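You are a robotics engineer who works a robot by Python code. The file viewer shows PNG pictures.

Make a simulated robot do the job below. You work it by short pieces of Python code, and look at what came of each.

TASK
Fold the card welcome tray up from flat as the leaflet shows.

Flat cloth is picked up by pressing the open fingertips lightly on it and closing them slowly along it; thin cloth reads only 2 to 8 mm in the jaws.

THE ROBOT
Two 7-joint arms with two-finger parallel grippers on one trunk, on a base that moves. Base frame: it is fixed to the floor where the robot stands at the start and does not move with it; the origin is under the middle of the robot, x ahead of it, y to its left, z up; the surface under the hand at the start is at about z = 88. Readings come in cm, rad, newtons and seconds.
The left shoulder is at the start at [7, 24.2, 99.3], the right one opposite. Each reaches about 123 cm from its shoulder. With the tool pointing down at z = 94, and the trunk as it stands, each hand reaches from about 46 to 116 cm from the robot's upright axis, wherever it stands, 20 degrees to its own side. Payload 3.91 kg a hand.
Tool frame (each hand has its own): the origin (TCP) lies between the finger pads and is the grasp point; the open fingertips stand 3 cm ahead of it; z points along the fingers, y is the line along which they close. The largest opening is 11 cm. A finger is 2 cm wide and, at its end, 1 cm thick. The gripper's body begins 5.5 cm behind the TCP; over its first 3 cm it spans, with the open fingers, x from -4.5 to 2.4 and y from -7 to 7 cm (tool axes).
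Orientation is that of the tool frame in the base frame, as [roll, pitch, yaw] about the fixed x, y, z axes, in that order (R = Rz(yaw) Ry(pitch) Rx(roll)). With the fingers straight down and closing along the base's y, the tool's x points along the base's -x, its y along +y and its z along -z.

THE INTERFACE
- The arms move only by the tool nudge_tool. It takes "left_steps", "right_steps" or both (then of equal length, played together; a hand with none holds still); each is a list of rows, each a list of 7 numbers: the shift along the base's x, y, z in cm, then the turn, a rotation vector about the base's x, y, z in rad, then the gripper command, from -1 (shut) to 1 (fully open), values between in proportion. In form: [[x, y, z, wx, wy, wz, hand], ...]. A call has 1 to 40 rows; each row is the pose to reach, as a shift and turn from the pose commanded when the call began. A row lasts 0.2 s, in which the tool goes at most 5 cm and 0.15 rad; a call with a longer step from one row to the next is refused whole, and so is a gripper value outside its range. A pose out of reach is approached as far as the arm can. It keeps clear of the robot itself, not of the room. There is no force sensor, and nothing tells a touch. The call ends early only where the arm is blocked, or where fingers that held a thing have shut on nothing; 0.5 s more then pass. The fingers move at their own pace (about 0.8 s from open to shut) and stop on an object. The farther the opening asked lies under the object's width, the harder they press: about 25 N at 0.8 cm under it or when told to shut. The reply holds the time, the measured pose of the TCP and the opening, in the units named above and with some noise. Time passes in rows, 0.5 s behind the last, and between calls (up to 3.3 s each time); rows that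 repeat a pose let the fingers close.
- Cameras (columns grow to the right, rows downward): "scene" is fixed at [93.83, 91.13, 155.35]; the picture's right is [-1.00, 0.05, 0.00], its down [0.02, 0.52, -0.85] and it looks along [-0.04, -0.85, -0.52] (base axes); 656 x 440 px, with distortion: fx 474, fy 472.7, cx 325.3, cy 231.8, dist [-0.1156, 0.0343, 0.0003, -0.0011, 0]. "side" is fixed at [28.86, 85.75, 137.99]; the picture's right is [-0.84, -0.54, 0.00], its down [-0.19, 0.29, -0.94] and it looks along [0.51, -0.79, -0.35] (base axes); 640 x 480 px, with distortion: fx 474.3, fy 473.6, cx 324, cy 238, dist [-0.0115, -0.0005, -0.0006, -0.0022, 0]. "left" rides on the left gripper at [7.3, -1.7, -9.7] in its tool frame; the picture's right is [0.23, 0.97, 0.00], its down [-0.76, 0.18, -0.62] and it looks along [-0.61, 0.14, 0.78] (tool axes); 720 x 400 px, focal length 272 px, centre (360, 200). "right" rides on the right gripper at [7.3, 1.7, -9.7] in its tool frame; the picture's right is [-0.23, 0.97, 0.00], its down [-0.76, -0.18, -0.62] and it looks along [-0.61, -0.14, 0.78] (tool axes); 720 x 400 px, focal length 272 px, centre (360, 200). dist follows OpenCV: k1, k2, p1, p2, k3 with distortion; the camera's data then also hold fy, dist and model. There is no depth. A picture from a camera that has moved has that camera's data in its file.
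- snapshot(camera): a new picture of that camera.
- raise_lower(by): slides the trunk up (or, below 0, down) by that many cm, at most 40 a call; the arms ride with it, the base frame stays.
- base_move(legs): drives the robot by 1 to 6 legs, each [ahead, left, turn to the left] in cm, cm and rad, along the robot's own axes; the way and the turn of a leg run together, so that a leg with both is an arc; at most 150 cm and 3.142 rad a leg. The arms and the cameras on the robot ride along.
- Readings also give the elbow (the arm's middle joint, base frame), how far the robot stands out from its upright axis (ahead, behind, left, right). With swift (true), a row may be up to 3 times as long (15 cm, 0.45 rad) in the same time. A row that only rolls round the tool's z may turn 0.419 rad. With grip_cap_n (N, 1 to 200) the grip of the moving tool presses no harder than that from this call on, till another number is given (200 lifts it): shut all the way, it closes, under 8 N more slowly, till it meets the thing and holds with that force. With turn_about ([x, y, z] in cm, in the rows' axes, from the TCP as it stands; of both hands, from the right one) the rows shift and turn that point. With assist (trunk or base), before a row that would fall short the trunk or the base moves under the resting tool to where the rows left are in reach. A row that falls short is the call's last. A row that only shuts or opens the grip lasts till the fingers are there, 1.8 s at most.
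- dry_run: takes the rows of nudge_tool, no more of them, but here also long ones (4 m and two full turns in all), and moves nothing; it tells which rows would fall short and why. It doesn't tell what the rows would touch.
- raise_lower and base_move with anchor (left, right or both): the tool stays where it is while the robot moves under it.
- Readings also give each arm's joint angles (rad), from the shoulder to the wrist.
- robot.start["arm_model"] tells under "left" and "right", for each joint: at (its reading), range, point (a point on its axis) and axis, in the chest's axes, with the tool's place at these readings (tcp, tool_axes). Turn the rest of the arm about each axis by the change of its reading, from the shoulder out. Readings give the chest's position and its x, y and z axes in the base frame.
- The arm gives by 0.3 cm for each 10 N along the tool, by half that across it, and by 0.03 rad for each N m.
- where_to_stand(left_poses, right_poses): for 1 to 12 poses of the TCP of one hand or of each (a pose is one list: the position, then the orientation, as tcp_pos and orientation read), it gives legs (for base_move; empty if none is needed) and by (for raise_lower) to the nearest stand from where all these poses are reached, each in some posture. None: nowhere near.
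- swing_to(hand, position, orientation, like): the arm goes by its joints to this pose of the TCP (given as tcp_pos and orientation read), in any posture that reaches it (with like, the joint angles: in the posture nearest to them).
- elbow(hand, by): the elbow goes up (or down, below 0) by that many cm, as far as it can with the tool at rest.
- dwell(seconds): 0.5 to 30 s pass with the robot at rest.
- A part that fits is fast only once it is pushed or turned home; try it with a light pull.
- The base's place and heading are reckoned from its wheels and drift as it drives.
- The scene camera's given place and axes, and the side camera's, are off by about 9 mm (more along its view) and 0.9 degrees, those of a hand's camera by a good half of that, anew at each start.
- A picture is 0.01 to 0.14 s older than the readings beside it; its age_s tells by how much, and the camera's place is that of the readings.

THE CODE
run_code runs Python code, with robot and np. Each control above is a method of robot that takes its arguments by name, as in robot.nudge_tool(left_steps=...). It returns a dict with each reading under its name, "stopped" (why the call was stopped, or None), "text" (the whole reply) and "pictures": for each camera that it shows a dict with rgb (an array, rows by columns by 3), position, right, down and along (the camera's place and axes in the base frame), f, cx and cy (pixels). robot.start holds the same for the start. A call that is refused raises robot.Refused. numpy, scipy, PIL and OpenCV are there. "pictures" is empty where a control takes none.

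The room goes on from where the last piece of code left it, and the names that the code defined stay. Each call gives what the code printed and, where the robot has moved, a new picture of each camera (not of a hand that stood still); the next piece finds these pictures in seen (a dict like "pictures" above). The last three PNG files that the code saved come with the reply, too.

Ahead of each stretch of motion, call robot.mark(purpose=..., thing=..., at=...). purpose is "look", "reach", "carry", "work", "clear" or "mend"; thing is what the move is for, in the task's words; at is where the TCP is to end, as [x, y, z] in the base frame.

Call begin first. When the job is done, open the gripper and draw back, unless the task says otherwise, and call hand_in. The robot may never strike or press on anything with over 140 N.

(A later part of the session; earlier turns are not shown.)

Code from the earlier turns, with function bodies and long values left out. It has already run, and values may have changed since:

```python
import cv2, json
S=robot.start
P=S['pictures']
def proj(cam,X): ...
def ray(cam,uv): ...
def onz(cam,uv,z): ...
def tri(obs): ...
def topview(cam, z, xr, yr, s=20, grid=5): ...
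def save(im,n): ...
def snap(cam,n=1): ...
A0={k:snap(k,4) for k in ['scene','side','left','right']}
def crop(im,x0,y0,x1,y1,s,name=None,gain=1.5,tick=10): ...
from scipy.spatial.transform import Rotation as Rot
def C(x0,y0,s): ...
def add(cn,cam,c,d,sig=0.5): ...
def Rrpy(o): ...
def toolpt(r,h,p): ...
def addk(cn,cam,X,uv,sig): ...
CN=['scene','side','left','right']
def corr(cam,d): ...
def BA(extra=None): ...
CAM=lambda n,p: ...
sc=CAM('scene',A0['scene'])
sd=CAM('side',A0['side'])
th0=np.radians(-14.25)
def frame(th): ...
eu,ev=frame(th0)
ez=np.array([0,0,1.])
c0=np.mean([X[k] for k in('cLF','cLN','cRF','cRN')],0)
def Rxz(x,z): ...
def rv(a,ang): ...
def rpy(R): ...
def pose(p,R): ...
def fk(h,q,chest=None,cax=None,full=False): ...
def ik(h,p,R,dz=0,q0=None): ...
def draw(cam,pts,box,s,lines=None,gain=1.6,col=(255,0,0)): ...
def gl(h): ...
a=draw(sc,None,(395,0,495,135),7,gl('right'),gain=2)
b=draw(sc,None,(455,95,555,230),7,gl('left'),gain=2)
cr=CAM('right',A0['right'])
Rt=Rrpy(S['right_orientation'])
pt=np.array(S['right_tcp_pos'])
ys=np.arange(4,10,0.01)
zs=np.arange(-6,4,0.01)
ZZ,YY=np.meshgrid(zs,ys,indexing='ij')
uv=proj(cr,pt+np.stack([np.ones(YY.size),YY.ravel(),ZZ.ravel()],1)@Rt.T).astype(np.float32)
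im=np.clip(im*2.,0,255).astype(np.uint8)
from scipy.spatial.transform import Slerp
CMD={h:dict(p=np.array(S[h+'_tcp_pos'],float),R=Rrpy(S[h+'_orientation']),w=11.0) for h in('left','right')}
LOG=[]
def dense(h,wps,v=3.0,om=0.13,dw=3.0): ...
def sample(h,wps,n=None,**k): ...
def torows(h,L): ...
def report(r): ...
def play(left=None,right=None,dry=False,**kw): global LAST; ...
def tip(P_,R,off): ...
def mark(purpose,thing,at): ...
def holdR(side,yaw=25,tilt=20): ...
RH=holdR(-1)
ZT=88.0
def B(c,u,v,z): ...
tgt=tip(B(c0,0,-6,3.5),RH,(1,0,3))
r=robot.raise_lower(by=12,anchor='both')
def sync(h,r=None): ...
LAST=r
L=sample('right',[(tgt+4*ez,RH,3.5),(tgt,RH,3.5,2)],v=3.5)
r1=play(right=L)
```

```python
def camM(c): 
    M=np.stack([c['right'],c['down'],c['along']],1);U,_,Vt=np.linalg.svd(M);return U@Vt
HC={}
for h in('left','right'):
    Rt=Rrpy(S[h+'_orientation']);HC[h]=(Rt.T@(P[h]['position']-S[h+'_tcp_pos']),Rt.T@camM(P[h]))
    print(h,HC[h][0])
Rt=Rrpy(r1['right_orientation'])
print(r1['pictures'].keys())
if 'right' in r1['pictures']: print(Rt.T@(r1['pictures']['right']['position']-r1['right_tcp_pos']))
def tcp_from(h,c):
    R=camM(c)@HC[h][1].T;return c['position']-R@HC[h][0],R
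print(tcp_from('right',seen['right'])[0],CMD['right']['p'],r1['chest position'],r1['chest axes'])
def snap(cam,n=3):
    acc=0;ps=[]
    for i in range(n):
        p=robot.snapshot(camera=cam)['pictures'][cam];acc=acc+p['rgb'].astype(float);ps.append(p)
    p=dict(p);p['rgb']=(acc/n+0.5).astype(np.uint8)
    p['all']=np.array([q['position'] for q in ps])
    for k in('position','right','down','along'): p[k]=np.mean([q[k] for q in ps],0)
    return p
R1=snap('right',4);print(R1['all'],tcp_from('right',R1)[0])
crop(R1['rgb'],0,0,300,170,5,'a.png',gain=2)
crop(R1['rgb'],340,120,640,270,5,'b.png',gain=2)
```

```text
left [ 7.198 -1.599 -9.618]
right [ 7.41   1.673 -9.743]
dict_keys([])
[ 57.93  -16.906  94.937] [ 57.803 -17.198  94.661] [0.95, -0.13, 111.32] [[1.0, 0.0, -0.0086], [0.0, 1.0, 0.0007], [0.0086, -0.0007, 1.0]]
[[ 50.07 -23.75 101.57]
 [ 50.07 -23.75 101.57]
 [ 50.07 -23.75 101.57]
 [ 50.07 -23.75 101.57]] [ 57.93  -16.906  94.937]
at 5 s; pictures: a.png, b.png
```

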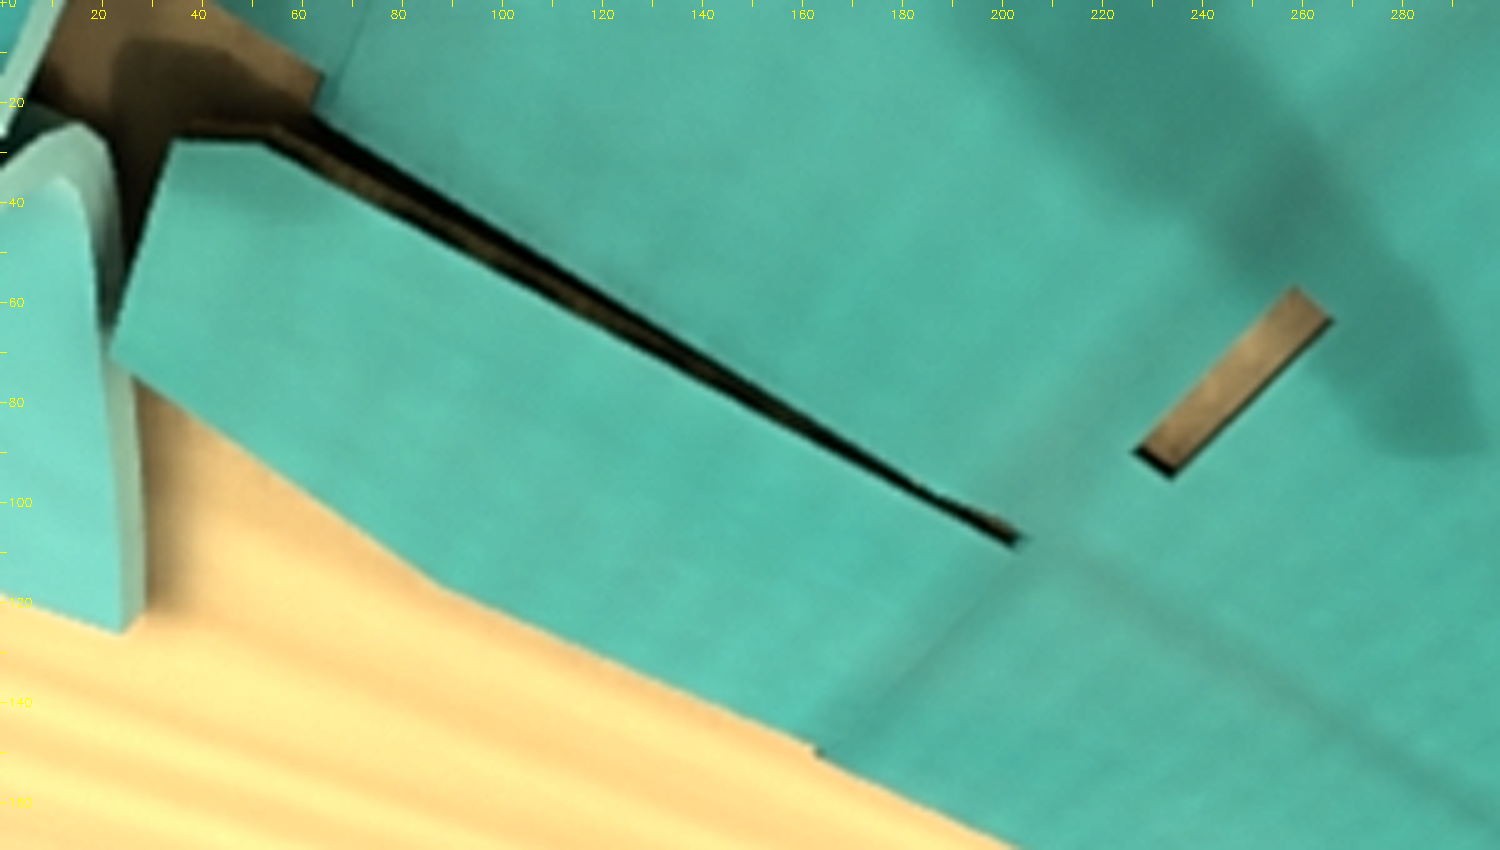

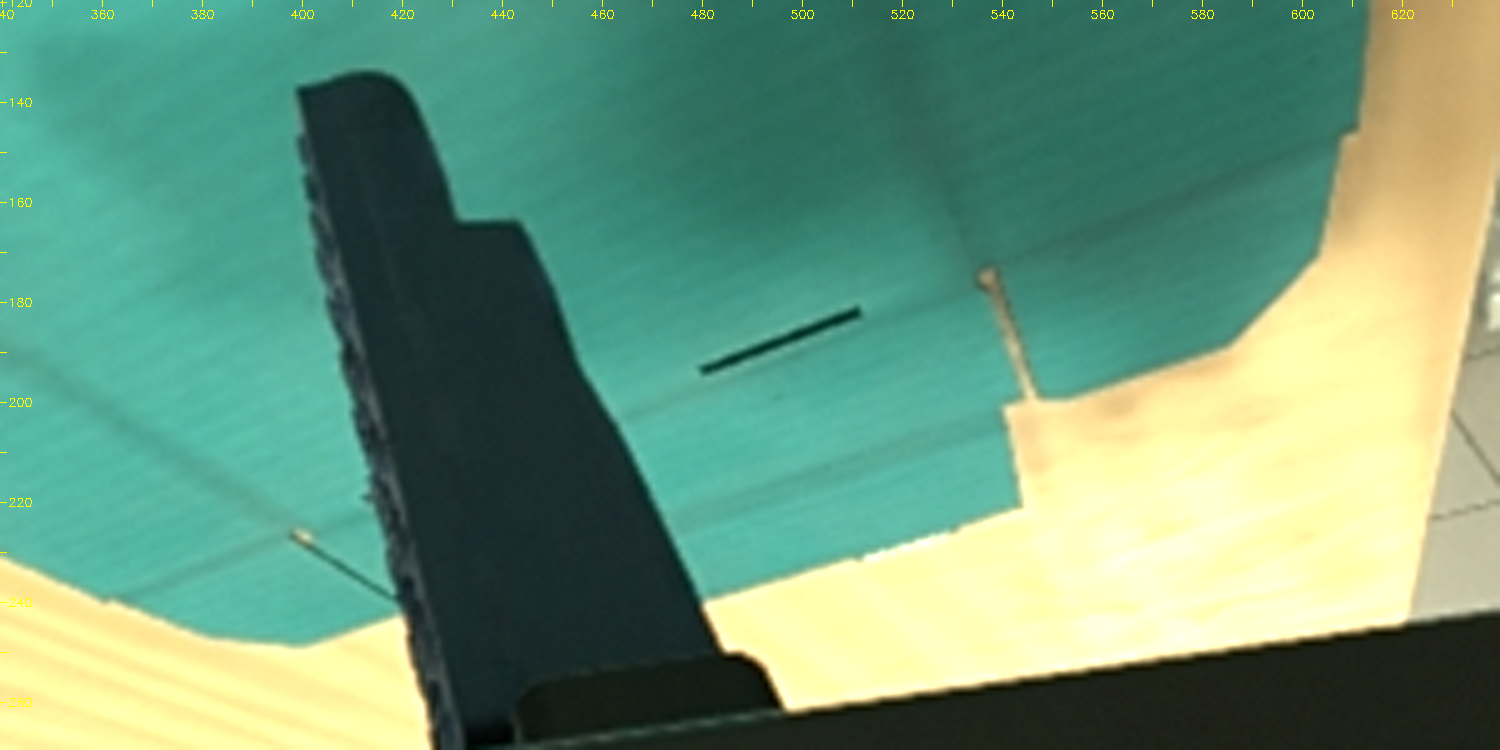

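```python
HC['left']=(np.array([7.3,-1.7,-9.7]),HC['left'][1]);HC['right']=(np.array([7.3,1.7,-9.7]),HC['right'][1])
print(HC)
print(tcp_from('right',R1)[0]-CMD['right']['p'])
add('right',R1,C(0,0,5),dict(cRF=(1020,542),sRF=(1233,383),wFR=(814,756),eRF1=(438,586),tFL=(122,634)),.7)
add('right',R1,C(340,120,5),dict(cLN=(987,269),sLN=(780,342),wNL=(1360,131),eLN1=(1320,258),eLN2=(1235,346),iwN=(1023,507),cLF=(294,533),wFL=(104,604),eLF1=(210,638),eLF2=(305,646)),.7)
D,X,so,use=BA()
for c in CN: print(c,D[c])
c0=np.mean([X[k] for k in('cLF','cLN','cRF','cRN')],0);print(c0)
for k in X:
    print(k,np.round([(X[k]-c0)@eu,(X[k]-c0)@ev,X[k][2]],2))
r=so.fun[:2*len(use)].reshape(-1,2);print(np.sqrt((r**2).mean()))
cr=CAM('right',R1)
# thickness from the dark cut edge of the outer wall
for top,bot in [((400,163),(390,187)),((1158,457),(1148,466))]:
    a=onz(cr,C(0,0,5)(*top),88.2)
    for t in(.1,.15,.2,.25,.3): print(t,((proj(cr,a-t*ez)[0]+.5)*5).round(),end='; ')
    print()
a=crop(R1['rgb'],20,0,110,60,10,gain=3);b=crop(R1['rgb'],215,45,275,105,10,gain=3);save(np.hstack([a,b]),'a.png')
```

```text
{'left': (array([ 7.3, -1.7, -9.7]), array([[ 0.228, -0.761, -0.608],
       [ 0.974,  0.178,  0.142],
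       [ 0.   , -0.624,  0.781]])), 'right': (array([ 7.3,  1.7, -9.7]), array([[-0.227, -0.76 , -0.609],
       [ 0.974, -0.178, -0.141],
       [-0.001, -0.625,  0.781]]))}
[0.073 0.183 0.278]
scene [-0.211 -0.219  1.691 -0.017 -0.01  -0.002]
side [-0.402  0.056 -0.608 -0.003 -0.002  0.005]
left [-0.426  0.081  0.253 -0.005  0.005 -0.007]
right [-0.329 -0.253  0.99  -0.008  0.006  0.003]
[ 59.455 -11.313  88.08 ]
bFL [ 50.01 -14.33  88.2 ]
bFR [ 53.   -35.82  88.25]
bNL [ 23.28 -17.92  88.12]
bNR [ 25.79 -38.94  87.99]
cLF [ 6.89 10.55 88.12]
cLN [-6.88 10.61 88.03]
cRF [  6.84 -10.56  88.05]
cRN [ -6.85 -10.6   88.11]
crFL [ 51.9  -43.25  88.07]
crFR [ 49.83 -66.71  87.87]
crNL [ 29.   -41.18  87.95]
crNR [ 26.52 -63.85  88.04]
eLF1 [11.49 14.41 88.13]
eLF2 [10.16 16.8  88.18]
eLN1 [-11.52  14.2   88.2 ]
eLN2 [-10.24  16.72  88.2 ]
eRF1 [ 11.45 -14.26  88.43]
eRN1 [-11.53 -14.27  87.98]
eRN2 [-10.12 -17.04  87.93]
hole [-9.28 57.03 91.4 ]
iwF [ 6.06 21.88 88.34]
iwN [-6.02 21.9  88.24]
rFL [ 18.85 -41.81  88.32]
rFR [ 18.99 -65.9   88.16]
sLF [ 3.48 10.24 88.28]
sLN [-3.53 10.18 88.17]
sRF [  3.39 -10.21  88.14]
sRN [ -3.57 -10.33  88.13]
tFL [ 14.73 -16.15  88.32]
tFR [ 18.28 -35.35  88.31]
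tNL [ -9.82 -18.81  88.11]
tabF [ 3.68 22.04 88.29]
tabN [-3.47 22.09 88.32]
wFL [11.98 10.54 88.16]
wFR [ 11.86 -10.62  88.17]
wNL [-11.98  10.52  88.11]
0.5128324271476422
0.1 [406. 157.]; 0.15 [408. 153.]; 0.2 [411. 150.]; 0.25 [414. 147.]; 0.3 [416. 144.]; 
0.1 [1160.  451.]; 0.15 [1160.  448.]; 0.2 [1161.  445.]; 0.25 [1162.  442.]; 0.3 [1163.  439.];
at 5 s; pictures: a.png
```

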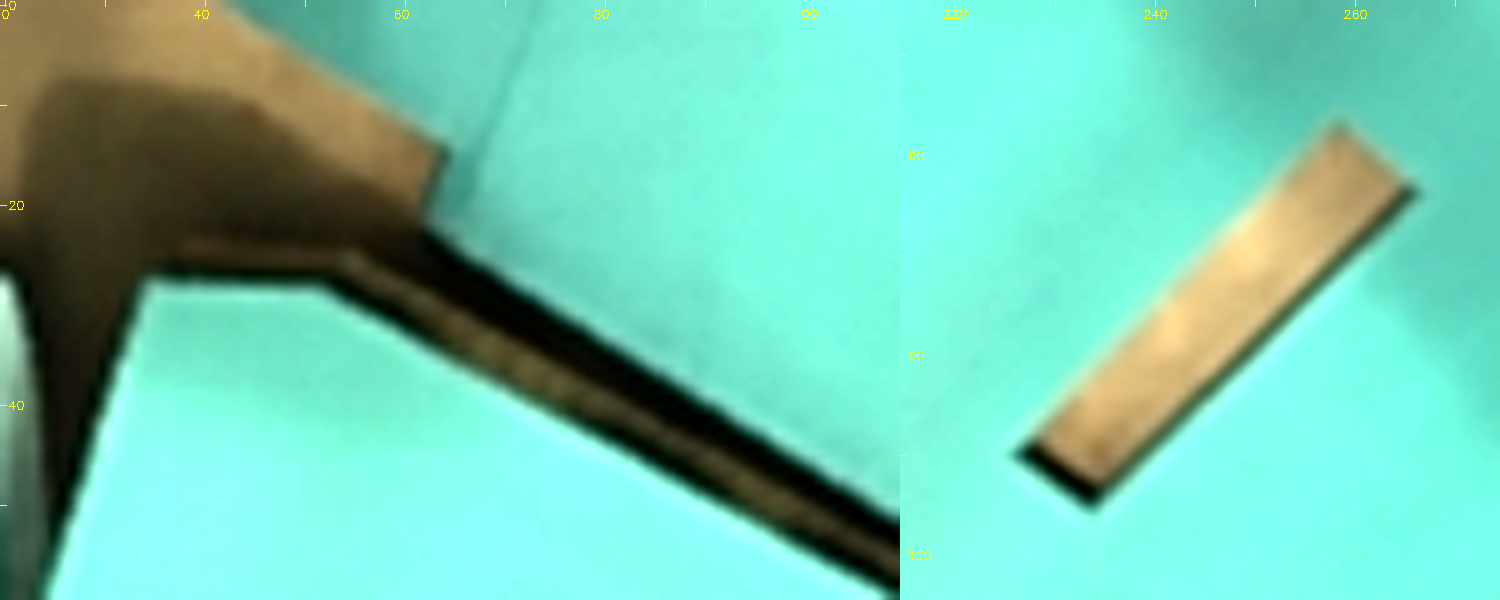

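```python
l1=snap('left',1);print(tcp_from('left',l1)[0])
CMD['right']['p']=CMD['right']['p']+np.array([.06,.19,.3])
tgt=tip(B(c0,0,-6,-0.17),RH,(1,0,3))
mark('reach','card welcome tray',tgt)
r2=play(right=sample('right',[(tgt+1.0*ez,RH,3.5,1.5),(tgt,RH,3.5,.4)]))
l2=snap('left',1);print(tcp_from('left',l2)[0])
R2=snap('right',1);print(tcp_from('right',R2)[0]-CMD['right']['p'])
```

```text
[ 62.444  15.025 114.4  ]
left [62.36, 14.93, 114.34] err(u,v,z) [-0.08  0.12  0.05] rot [0. 0. 0.] w 11.0 q [ 1.68  0.78 -1.23  2.07 -1.3   1.9  -1.8 ] elb [ 48.  60. 117.]
right [57.78, -17.01, 91.37] err(u,v,z) [-0.18  0.14  0.38] rot [ 0.001 -0.005 -0.004] w 3.45 q [ 1.62  1.06 -1.66  2.38 -1.76  1.2  -2.67] elb [ 37. -70. 112.]
t 6.7 stopped None
[ 62.393  14.931 114.436]
[-0.091  0.137  0.39 ]
at 7 s; pictures: scene, right, side
```

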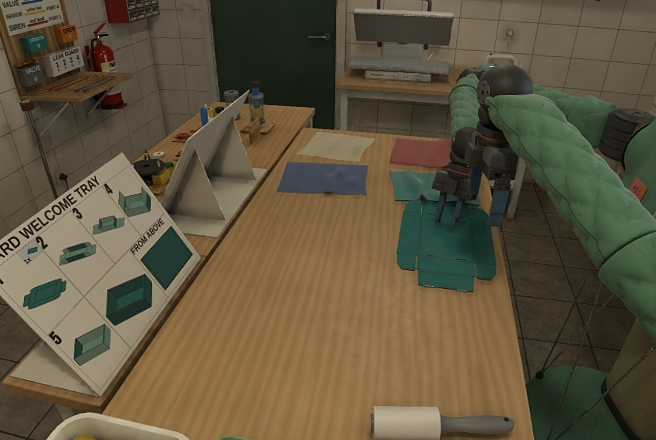

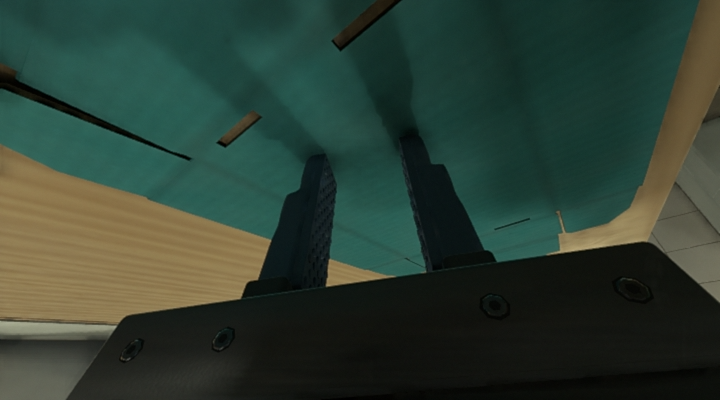

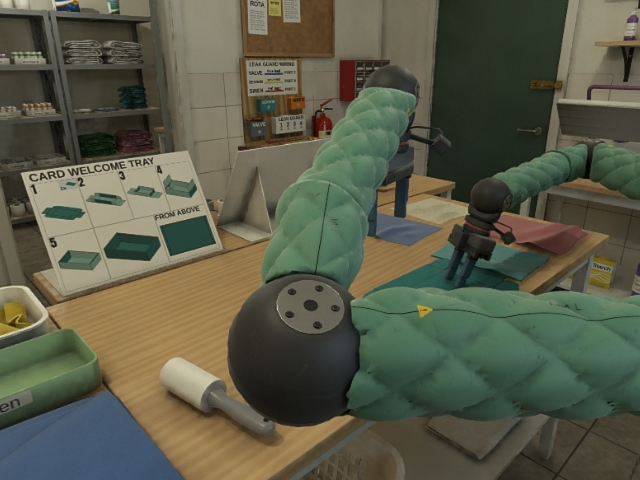

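```python
from scipy.spatial import cKDTree
def boxpts(x0,x1,y0,y1,z0,z1,d=.5):
    g=[np.linspace(a,b,max(2,int(np.ceil((b-a)/d))+1)) for a,b in((x0,x1),(y0,y1),(z0,z1))]
    G=np.stack(np.meshgrid(*g,indexing='ij'),-1);m=np.zeros(G.shape[:3],bool)
    m[[0,-1]]=1;m[:,[0,-1]]=1;m[:,:,[0,-1]]=1
    return G[m]
_s=np.random.RandomState(0).randn(500,3);_s/=np.linalg.norm(_s,axis=1)[:,None]
def handparts(h,w):
    cy=1.9 if h=='right' else -1.9;a=w/2
    an=np.linspace(0,2*np.pi,30)
    return dict(fp=np.vstack([boxpts(-1,1,a,a+.97,0.1,3,.25),boxpts(-1,1,a,a+1.45,-5.5,.1,.3)]),fm=np.vstack([boxpts(-1,1,-a-.97,-a,0.1,3,.25),boxpts(-1,1,-a-1.45,-a,-5.5,.1,.3)]),
      body=boxpts(-4.5,2.4,-7,7,-9.7,-5.5),cam=boxpts(6.4,10,cy-1.6,cy+1.6,-13.5,-9.6),
      wrist=np.vstack([_s*5.2+[0,0,-19]]+[np.stack([3.8*np.cos(an),3.8*np.sin(an),an*0+z],1) for z in np.arange(-16,-9,.7)]))
def handpts(h,p,R,w): return np.vstack(list(handparts(h,w).values()))@R.T+p
def clear(Lp,Rp):
    return cKDTree(handpts('left',*Lp)).query(handpts('right',*Rp))[0].min()
def cur(h): return (CMD[h]['p'],CMD[h]['R'],CMD[h]['w'])
def check(left=None,right=None):
    left=list(left or [cur('left')]);right=list(right or [cur('right')]);n=max(len(left),len(right))
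    left+=[left[-1]]*(n-len(left));right+=[right[-1]]*(n-len(right))
    print('hand gap',np.round([clear(a,b) for a,b in zip(left,right)],1))
    print('lowest',[round(min(handpts(h,*a)[:,2].min() for a in L)-ZT,2) for h,L in(('left',left),('right',right))])
ZT=88.03
sl=16*ev-3.3*eu;c1=c0+sl
RF=Rxz(-ev,rv(ev,4)@(-ez));print(RF)
for v in(5,6,7,8):
    print(v,[round(clear((tip(B(c1,u,v,z),RF,(0,-w/2,3)),RF,w),(CMD['right']['p']+sl,RH,3.5)),1) for u,z,w in((12.5,0,9),(9,3.5,8),(5,2.5,8),(5,6,8))])
RN=Rxz(-ev,rv(ev,-8)@(-ez))
for v in(5,6,7,8):
    print(v,[round(clear((tip(B(c1,-u,v,z),RN,(0,w/2,3)),RN,w),(CMD['right']['p']+sl,RH,3.5)),1) for u,z,w in((12.5,0,9),(9,3.5,8),(5,2.5,8),(5,6,8))])
```

```text
[[-0.246 -0.967 -0.068]
 [-0.969  0.246  0.017]
 [ 0.     0.07  -0.998]]
5 [np.float64(3.6), np.float64(3.8), np.float64(2.0), np.float64(3.5)]
6 [np.float64(4.3), np.float64(4.5), np.float64(2.6), np.float64(4.3)]
7 [np.float64(5.2), np.float64(5.3), np.float64(3.3), np.float64(5.1)]
8 [np.float64(6.0), np.float64(6.1), np.float64(4.1), np.float64(6.0)]
5 [np.float64(0.2), np.float64(1.9), np.float64(1.2), np.float64(1.9)]
6 [np.float64(0.2), np.float64(2.8), np.float64(2.0), np.float64(2.9)]
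7 [np.float64(0.3), np.float64(3.0), np.float64(2.1), np.float64(3.9)]
8 [np.float64(0.4), np.float64(3.0), np.float64(2.6), np.float64(4.9)]
at 7 s; pictures: none, as the robot has not moved
```

```python
RH2=holdR(-1,25,30)
hp=tip(B(c1,0,-6,-0.15),RH2,(1,0,3))
for v in(4,5,6,7):
    print(v,[round(clear((tip(B(c1,s*u,v,z),R,(0,-s*w/2,3)),R,w),(hp,RH2,3.5)),1).item() for s,R in((1,RF),(-1,RN)) for u,z,w in((12.5,0,9),(9,3.5,8),(5,2.5,8),(5,6,8))])
n=14
sm=lambda t: t*t*(3-2*t)
LR=[]
for i in range(1,n+1):
    s=sm(i/n);R=holdR(-1,25,20+10*s);LR.append((tip(B(c0+sl*s,0,-6,-0.17+.02*s),R,(1,0,3)),R,3.5))
LL=sample('left',[(tip(B(c1,13.2,5.5,12),RF,(0,-5,3)),RF,10),(tip(B(c1,13.2,5.5,3),RF,(0,-5,3)),RF,10)],n=n)
check(LL,LR);play(LL,LR,dry=True)
```

```text
4 [4.6, 5.0, 3.0, 5.7, 0.2, 3.0, 2.1, 4.2]
5 [5.2, 5.8, 3.8, 6.2, 0.2, 3.0, 2.5, 5.1]
6 [6.0, 6.6, 4.6, 6.8, 0.4, 3.1, 3.1, 6.0]
7 [6.7, 7.4, 5.4, 7.4, 1.3, 3.4, 3.8, 6.4]
hand gap [23.5 22.9 22.2 21.5 19.3 17.4 15.8 14.7 13.7 13.3 11.5 10.6  8.8  7.2]
lowest [np.float64(2.93), np.float64(-0.17)]
14 rows; every row is in reach
at 7 s; pictures: scene, side
```

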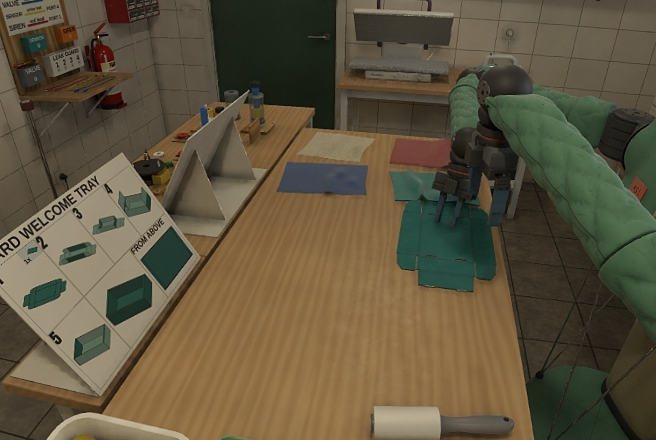

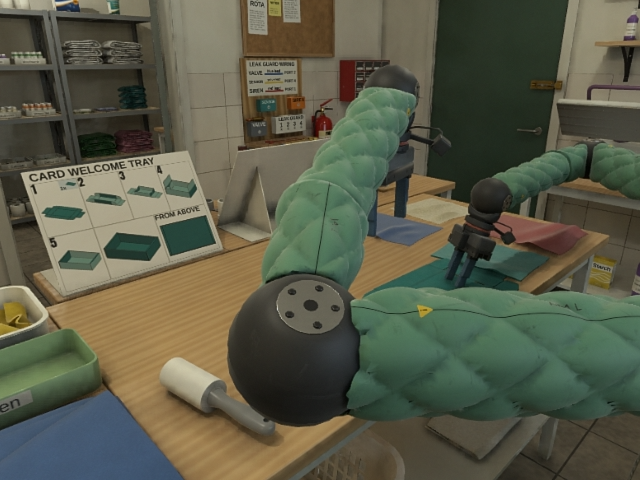

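```python
CMD['left']['p']=np.array([62.4,14.92,114.38])
mark('carry','card welcome tray',LR[-1][0])
r3=play(LL,LR)
```

```text
time: 9.0
left_tcp_pos: [68.1, 9.76, 105.69]
left_orientation: [3.082, -0.005, -2.094]
left_gripper_width: 10.03
left_joint angles: [1.761, 0.688, -1.527, 1.955, -1.335, 1.703, -0.812]
left_elbow: [50.61, 55.4, 119.91]
right_tcp_pos: [57.83, -6.83, 91.46]
right_orientation: [-3.14, 0.46, -2.25]
right_gripper_width: 3.45
right_joint angles: [1.592, 0.862, -1.649, 2.375, -1.904, 1.154, -2.449]
right_elbow: [45.1, -62.63, 111.81]
left joints allow a turn about the tool's z of: [2.094, -4.189]
right joints allow a turn about the tool's z of: [5.934, -0.524]
trunk travel left (down, up): [-55.8, 38.2]
robot x, y, heading: [0.24, -0.1, -0.0]
stands out: [74.7, 27.0, 63.6, 71.0]
chest position: [0.98, 0.03, 111.18]
chest axes: [[1.0, 0.0002, -0.0088], [-0.0002, 1.0, 0.0002], [0.0088, -0.0002, 1.0]]
stopped in row 10 (right hand): the arm was blocked; the commanded pose is now the measured one
left [68.1, 9.76, 105.69] err(u,v,z) [-1.93  1.05 11.32] rot [-0.006 -0.009 -0.274] w 10.03 q [ 1.76  0.69 -1.53  1.96 -1.34  1.7  -0.81] elb [ 51.  55. 120.]
right [57.83, -6.83, 91.46] err(u,v,z) [ 0.89 -5.48  0.48] rot [-0.058  0.025  0.005] w 3.45 q [ 1.59  0.86 -1.65  2.38 -1.9   1.15 -2.45] elb [ 45. -63. 112.]
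t 9.0 stopped stopped in row 10 (right hand): the arm was blocked; the commanded pose is now the measured one
at 9 s; pictures: scene, right, left, side
```

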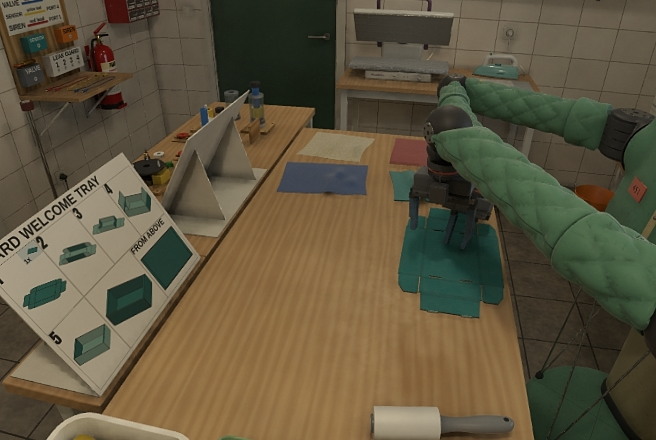

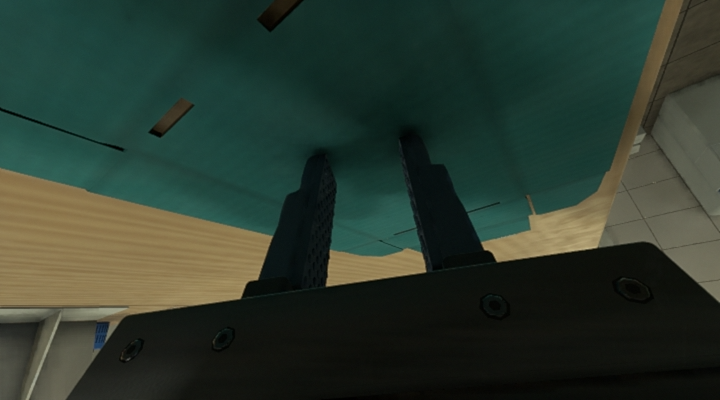

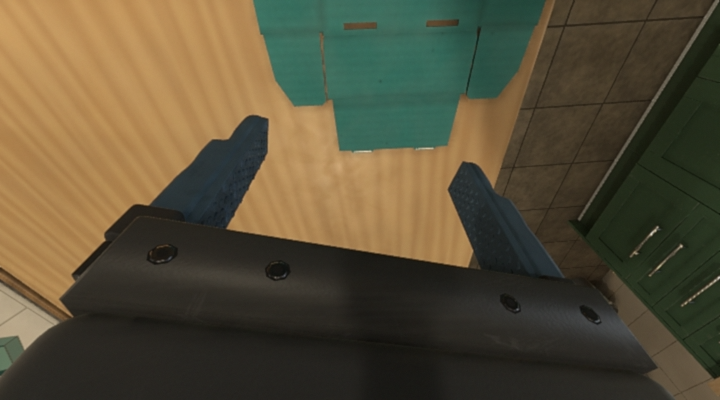

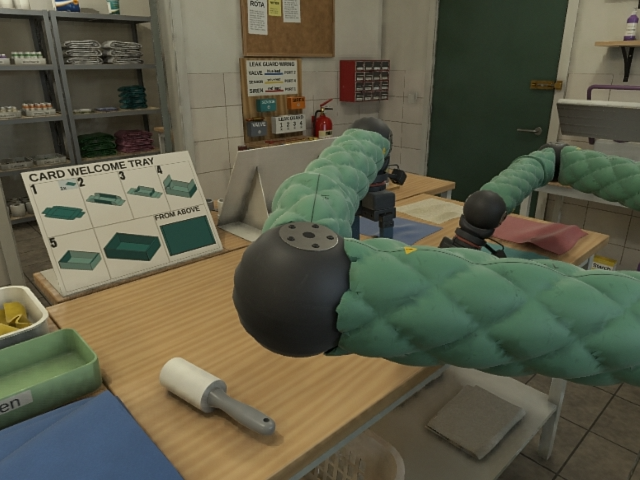

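```python
sync('left');sync('right')
L3=snap('left',3);R3=snap('right',2);S3=snap('scene',3)
print(tcp_from('left',L3)[0],tcp_from('right',R3)[0])
def rect(cam,c,th,ur,vr,z,s=40,gain=1.8,grid=1):
    a,b=frame(th)
    us=np.arange(ur[1],ur[0],-1/s);vs=np.arange(vr[1],vr[0],-1/s);U,V=np.meshgrid(us,vs,indexing='ij')
    Pn=np.array([c[0],c[1],z])+U.ravel()[:,None]*a+V.ravel()[:,None]*b
    uv=proj(cam,Pn).astype(np.float32)
    im=cv2.remap(cam['rgb'],uv[:,0].reshape(U.shape),uv[:,1].reshape(U.shape),cv2.INTER_CUBIC);im=np.clip(im*gain,0,255).astype(np.uint8)
    for u in range(int(np.ceil(ur[0]/grid))*grid,int(ur[1])+1,grid):
        for v in range(int(np.ceil(vr[0]/grid))*grid,int(vr[1])+1,grid): cv2.circle(im,(int((vr[1]-v)*s),int((ur[1]-u)*s)),1,(255,0,0),-1)
        cv2.putText(im,str(u),(2,int((ur[1]-u)*s)+4),0,0.4,(255,255,255),1)
    for v in range(int(np.ceil(vr[0]/grid))*grid,int(vr[1])+1,grid): cv2.putText(im,str(v),(int((vr[1]-v)*s)-6,12),0,0.4,(255,255,255),1)
    return im
cg=c0+10.3*ev-2.1*eu
save(rect(CAM('left',L3),cg,th0,(-14,14),(5,25),88.2,45),'a.png')
save(np.vstack([rect(CAM('scene',S3),cg,th0,(-16,24),(-50,26),88.2,16,grid=5),rect(CAM('scene',A0['scene']),cg,th0,(-16,24),(-50,26),88.2,16,grid=5)]),'b.png')
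save(rect(CAM('right',R3),cg,th0,(-14,14),(-18,24),88.2,35),'c.png')
```

```text
[ 68.128   9.745 105.725] [57.819 -6.895 91.412]
at 9 s; pictures: a.png, b.png, c.png
```

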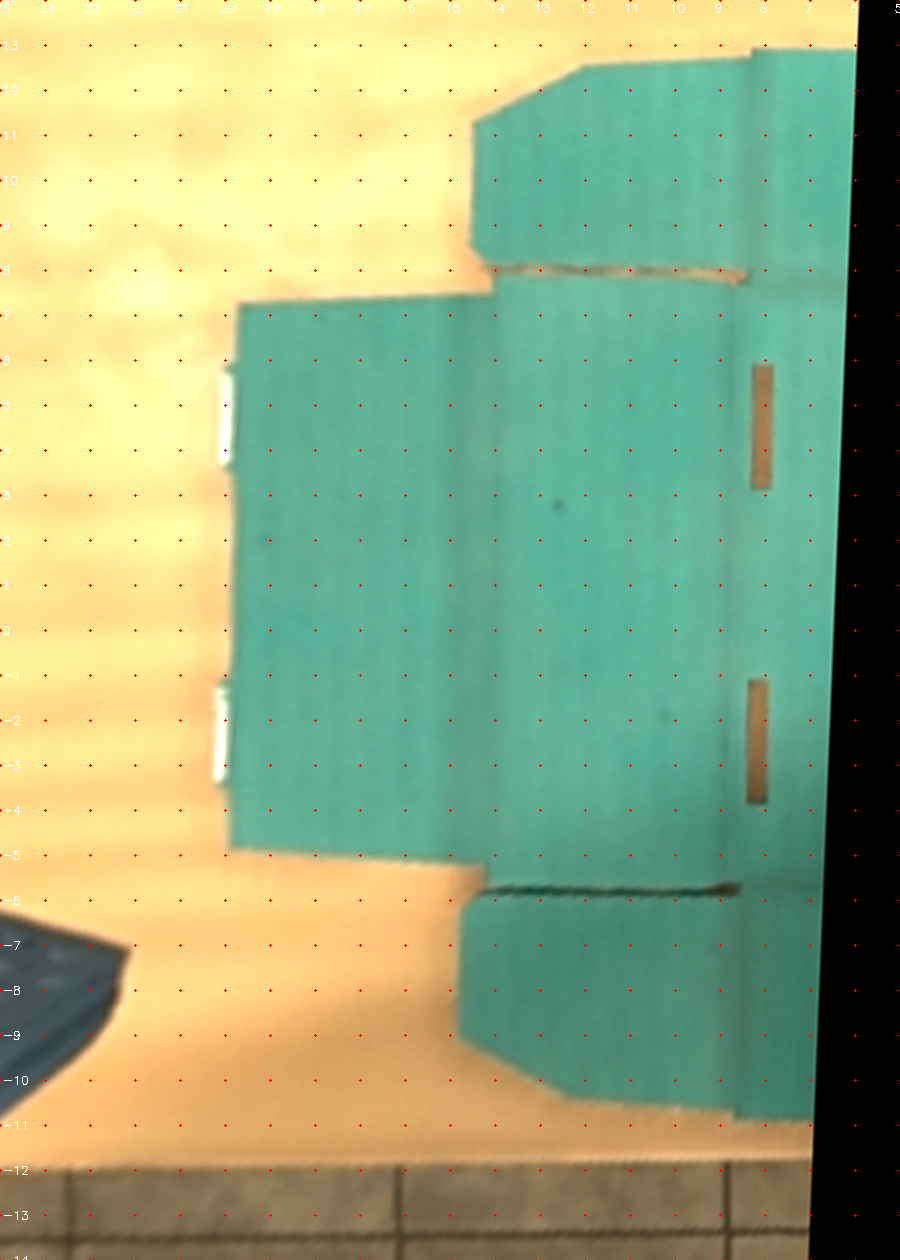

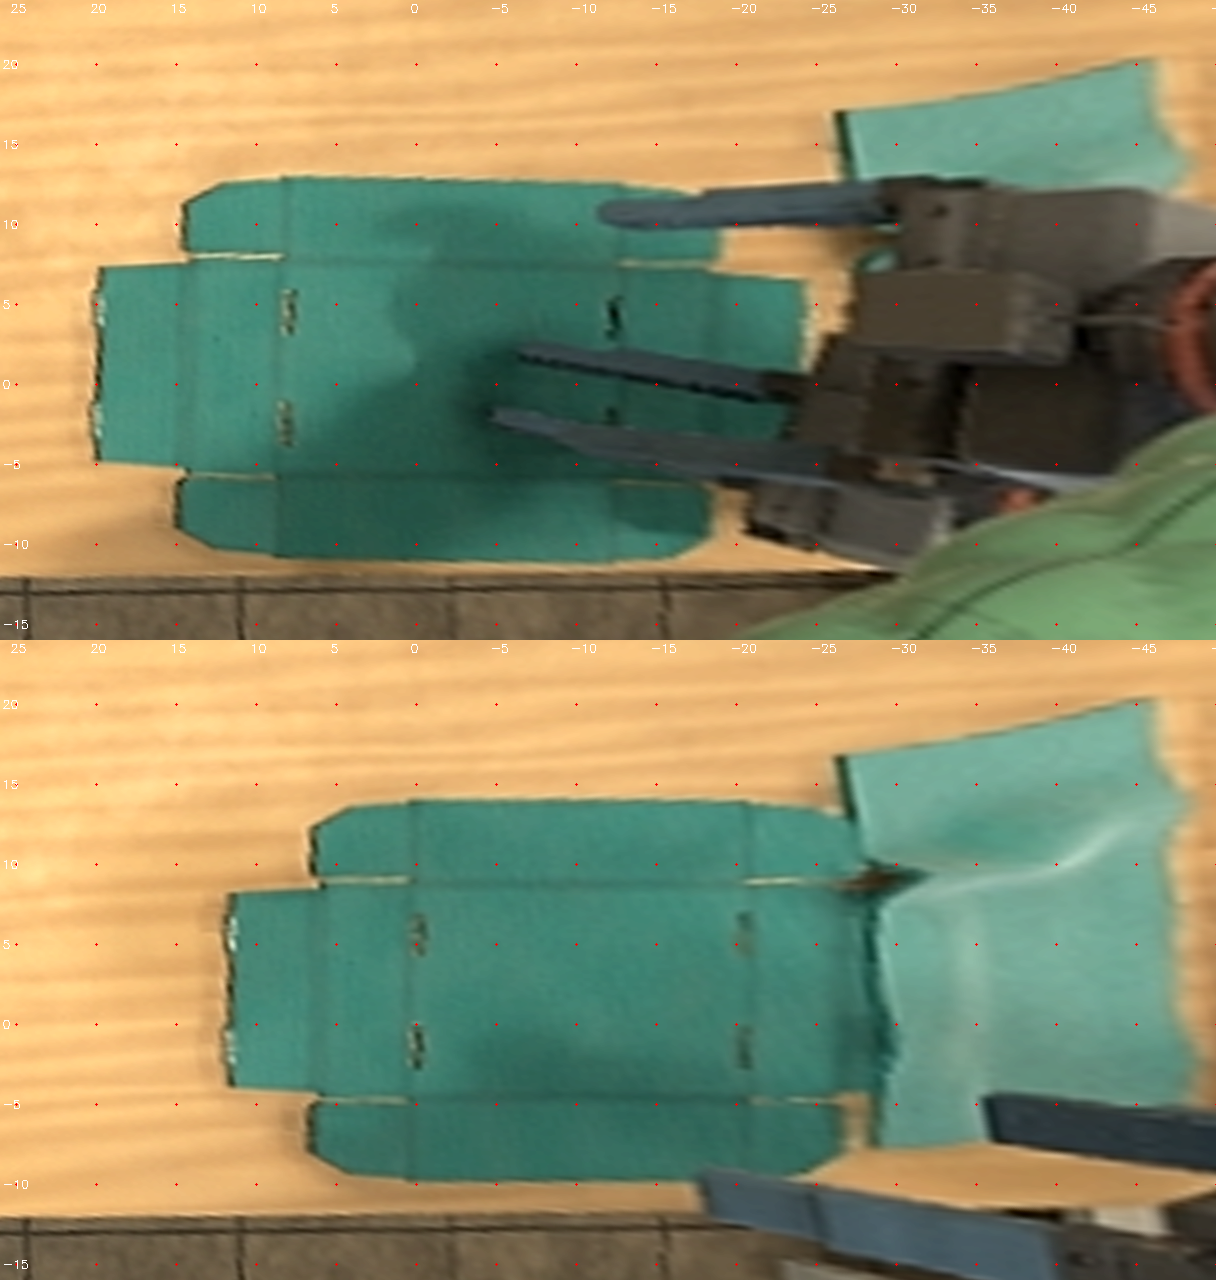

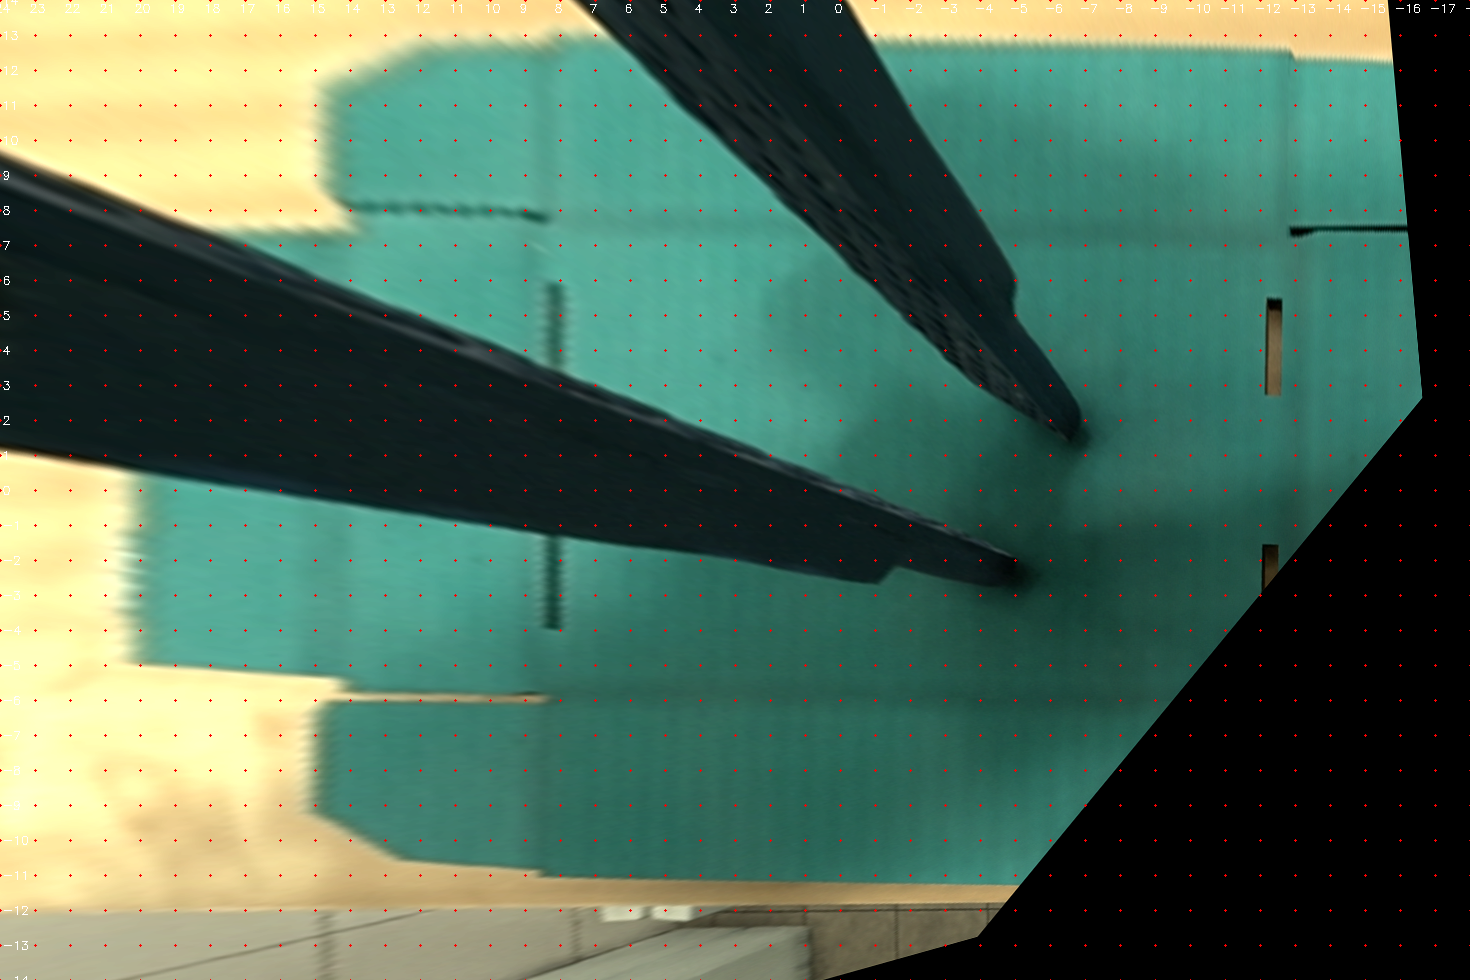

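```python
CMD['right']['p']=np.array([57.825,-6.86,91.43]);CMD['left']['p']=np.array([68.11,9.75,105.71])
cb=cg+0.75*eu-2.15*ev
t0=CMD['right']['p']+CMD['right']['R']@np.array([1,0,3]);print(t0)
sl=2*ev-2.4*eu;c1=cb+sl
LR=[];n=10
for i in range(1,n+1):
    s=sm(max(0,i-1)/(n-1));R=holdR(-1,25,26.4+3.6*s);p=t0+sl*s;p[2]=87.98
    LR.append((tip(p,R,(1,0,3)),R,3.5))
RF=rv(ez,-1.1)@Rxz(-ev,rv(ev,4)@(-ez))
LL=sample('left',[(tip(B(c1,13.2,6,9),RF,(0,-5,3)),RF,10),(tip(B(c1,13.2,6,2),RF,(0,-5,3)),RF,10,2)],n=n)
check(LL,LR)
mark('carry','card welcome tray',LR[-1][0])
r4=play(LL,LR)
```

```text
[58.102 -6.524 88.298]
hand gap [13.  12.  11.2  9.9  9.2  8.6  7.8  7.2  6.7  6.2]
lowest [np.float64(1.93), np.float64(-0.05)]
left [68.11, 3.19, 93.38] err(u,v,z) [ 0.15 -0.05  0.01] rot [-0.    -0.    -0.007] w 10.03 q [ 1.64  0.58 -1.62  1.94 -1.47  1.57 -0.49] elb [ 54.  51. 115.]
right [55.95, -4.46, 91.37] err(u,v,z) [0.07 0.05 0.29] rot [-0.001 -0.004 -0.007] w 3.48 q [ 1.56  0.83 -1.64  2.42 -2.01  1.14 -2.34] elb [ 46. -62. 111.]
t 12.2 stopped None
at 12 s; pictures: scene, right, left, side
```

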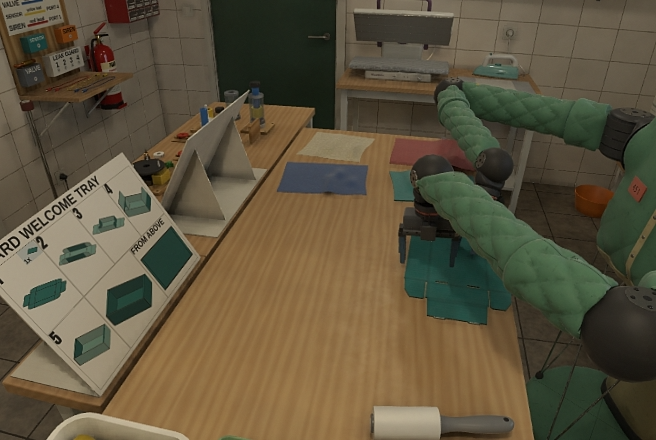

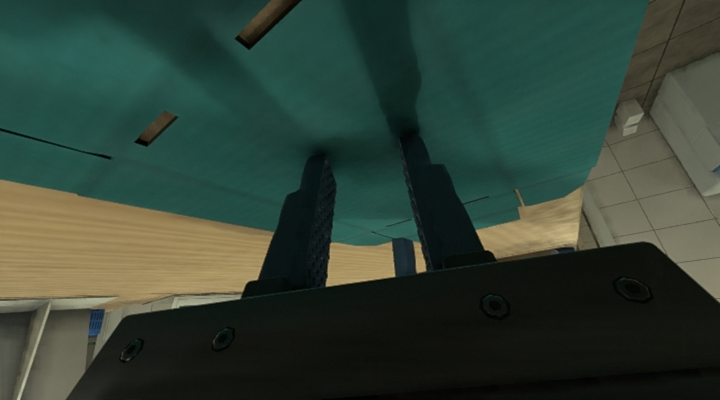

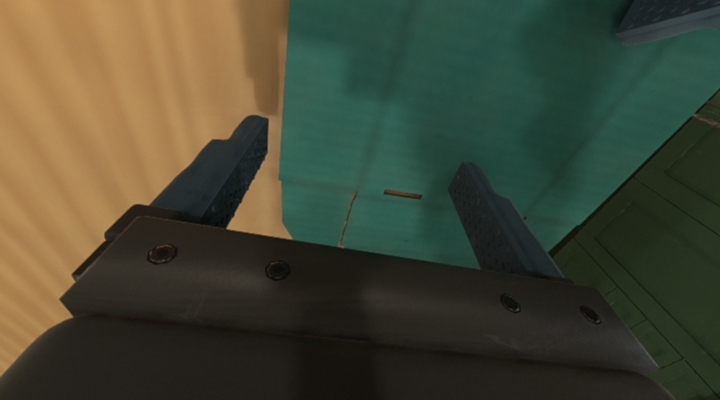

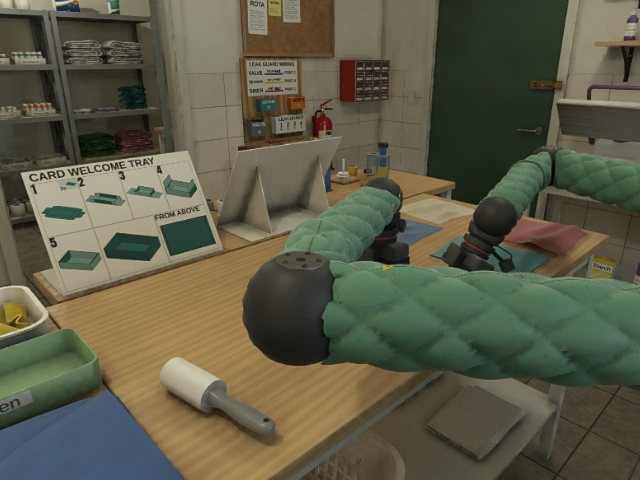

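```python
BOX=dict(c=np.array([c1[0],c1[1],88.15]),th=th0-np.radians(1.1))
ANG=dict(wF=0,wN=0,eFL=0,eFR=0,eNL=0,eNR=0,oL=0,sL=0,iL=0,oR=0,sR=0,iR=0)
HB,HA,HE,WH,OH,SW,IH=6.7,10.88,10.58,5.22,5.4,0.65,5.02
def panels(ang=None,box=None,off=0.0):
    ang={**ANG,**(ang or {})};box=box or BOX;out={}
    out['base']=[(HB,HA,off),(HB,-HA,off),(-HB,-HA,off),(-HB,HA,off),(HB,HA,off)]
    for su,U in((1,'F'),(-1,'N')):
        a=np.radians(ang['w'+U]);d=np.array([su*np.cos(a),0,np.sin(a)]);nrm=np.array([-su*np.sin(a),0,np.cos(a)]);o=np.array([su*HB,0,0]);V=np.array([0,1.,0])
        out['w'+U]=[o+d*h+V*v+off*nrm for h,v in((0,HE),(WH,HE),(WH,-HE),(0,-HE))]
        for sv,W in((1,'L'),(-1,'R')):
            b=np.radians(ang['e'+U+W]);e=sv*V*np.cos(b)+nrm*np.sin(b);n2=nrm*np.cos(b)-sv*V*np.sin(b)
            out['e'+U+W]=[o+sv*HE*V+d*h+e*l+off*n2 for l,h in((0,.25),(5.85,.28),(6.25,.75),(6.25,3.45),(3.75,4.78),(0,5.02))]
            out['slot'+U+W]=[(su*u,sv*v,off) for u,v in((2.12,10.03),(4.88,10.03),(4.88,10.48),(2.12,10.48),(2.12,10.03))]
    for sv,W in((1,'L'),(-1,'R')):
        o=np.array([0,sv*HA,0]);a=0;U=np.array([1.,0,0])
        for k,Ln,sh in(('o',OH,[(6.65,0),(6.8,.6),(6.8,OH),(-6.8,OH),(-6.8,.6),(-6.65,0)]),('s',SW,[(6.35,0),(6.32,SW),(-6.32,SW),(-6.35,0)]),
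                       ('i',IH,[(6.32,0),(6.05,IH),(4.75,IH),(4.6,IH+.33),(2.4,IH+.33),(2.25,IH),(-2.25,IH),(-2.4,IH+.33),(-4.6,IH+.33),(-4.75,IH),(-6.05,IH),(-6.32,0)])):
            a+=np.radians(ang[k+W]);d=np.array([0,sv*np.cos(a),np.sin(a)]);n2=np.array([0,-sv*np.sin(a),np.cos(a)])
            out[k+W]=[o+U*u+d*l+off*n2 for u,l in sh];o=o+d*Ln
    Rb=Rot.from_euler('z',box['th']).as_matrix()@Rot.from_rotvec([box.get('ru',0),box.get('rv',0),0]).as_matrix()
    return {k:np.array(v,float)@Rb.T+box['c'] for k,v in out.items()}
def overlay(n,p,box=None,s=2,ang=None,gain=1.7,extra=None):
    box=box or (0,0,p['rgb'].shape[1],p['rgb'].shape[0])
    return draw(CAM(n,p),extra,box,s,list(panels(ang,off=0.1).values()),gain=gain)
L4=snap('left',3);R4=snap('right',3);S4=snap('scene',3)
save(overlay('left',L4,(180,0,720,280),3),'a.png');save(overlay('right',R4,(0,0,720,300),2),'b.png');save(overlay('scene',S4,(385,200,535,335),7),'c.png')
print(tcp_from('left',L4)[0]-CMD['left']['p'],tcp_from('right',R4)[0]-CMD['right']['p'])
```

```text
[ 0.081 -0.129  0.015] [ 0.185 -0.149  0.284]
at 12 s; pictures: a.png, b.png, c.png
```

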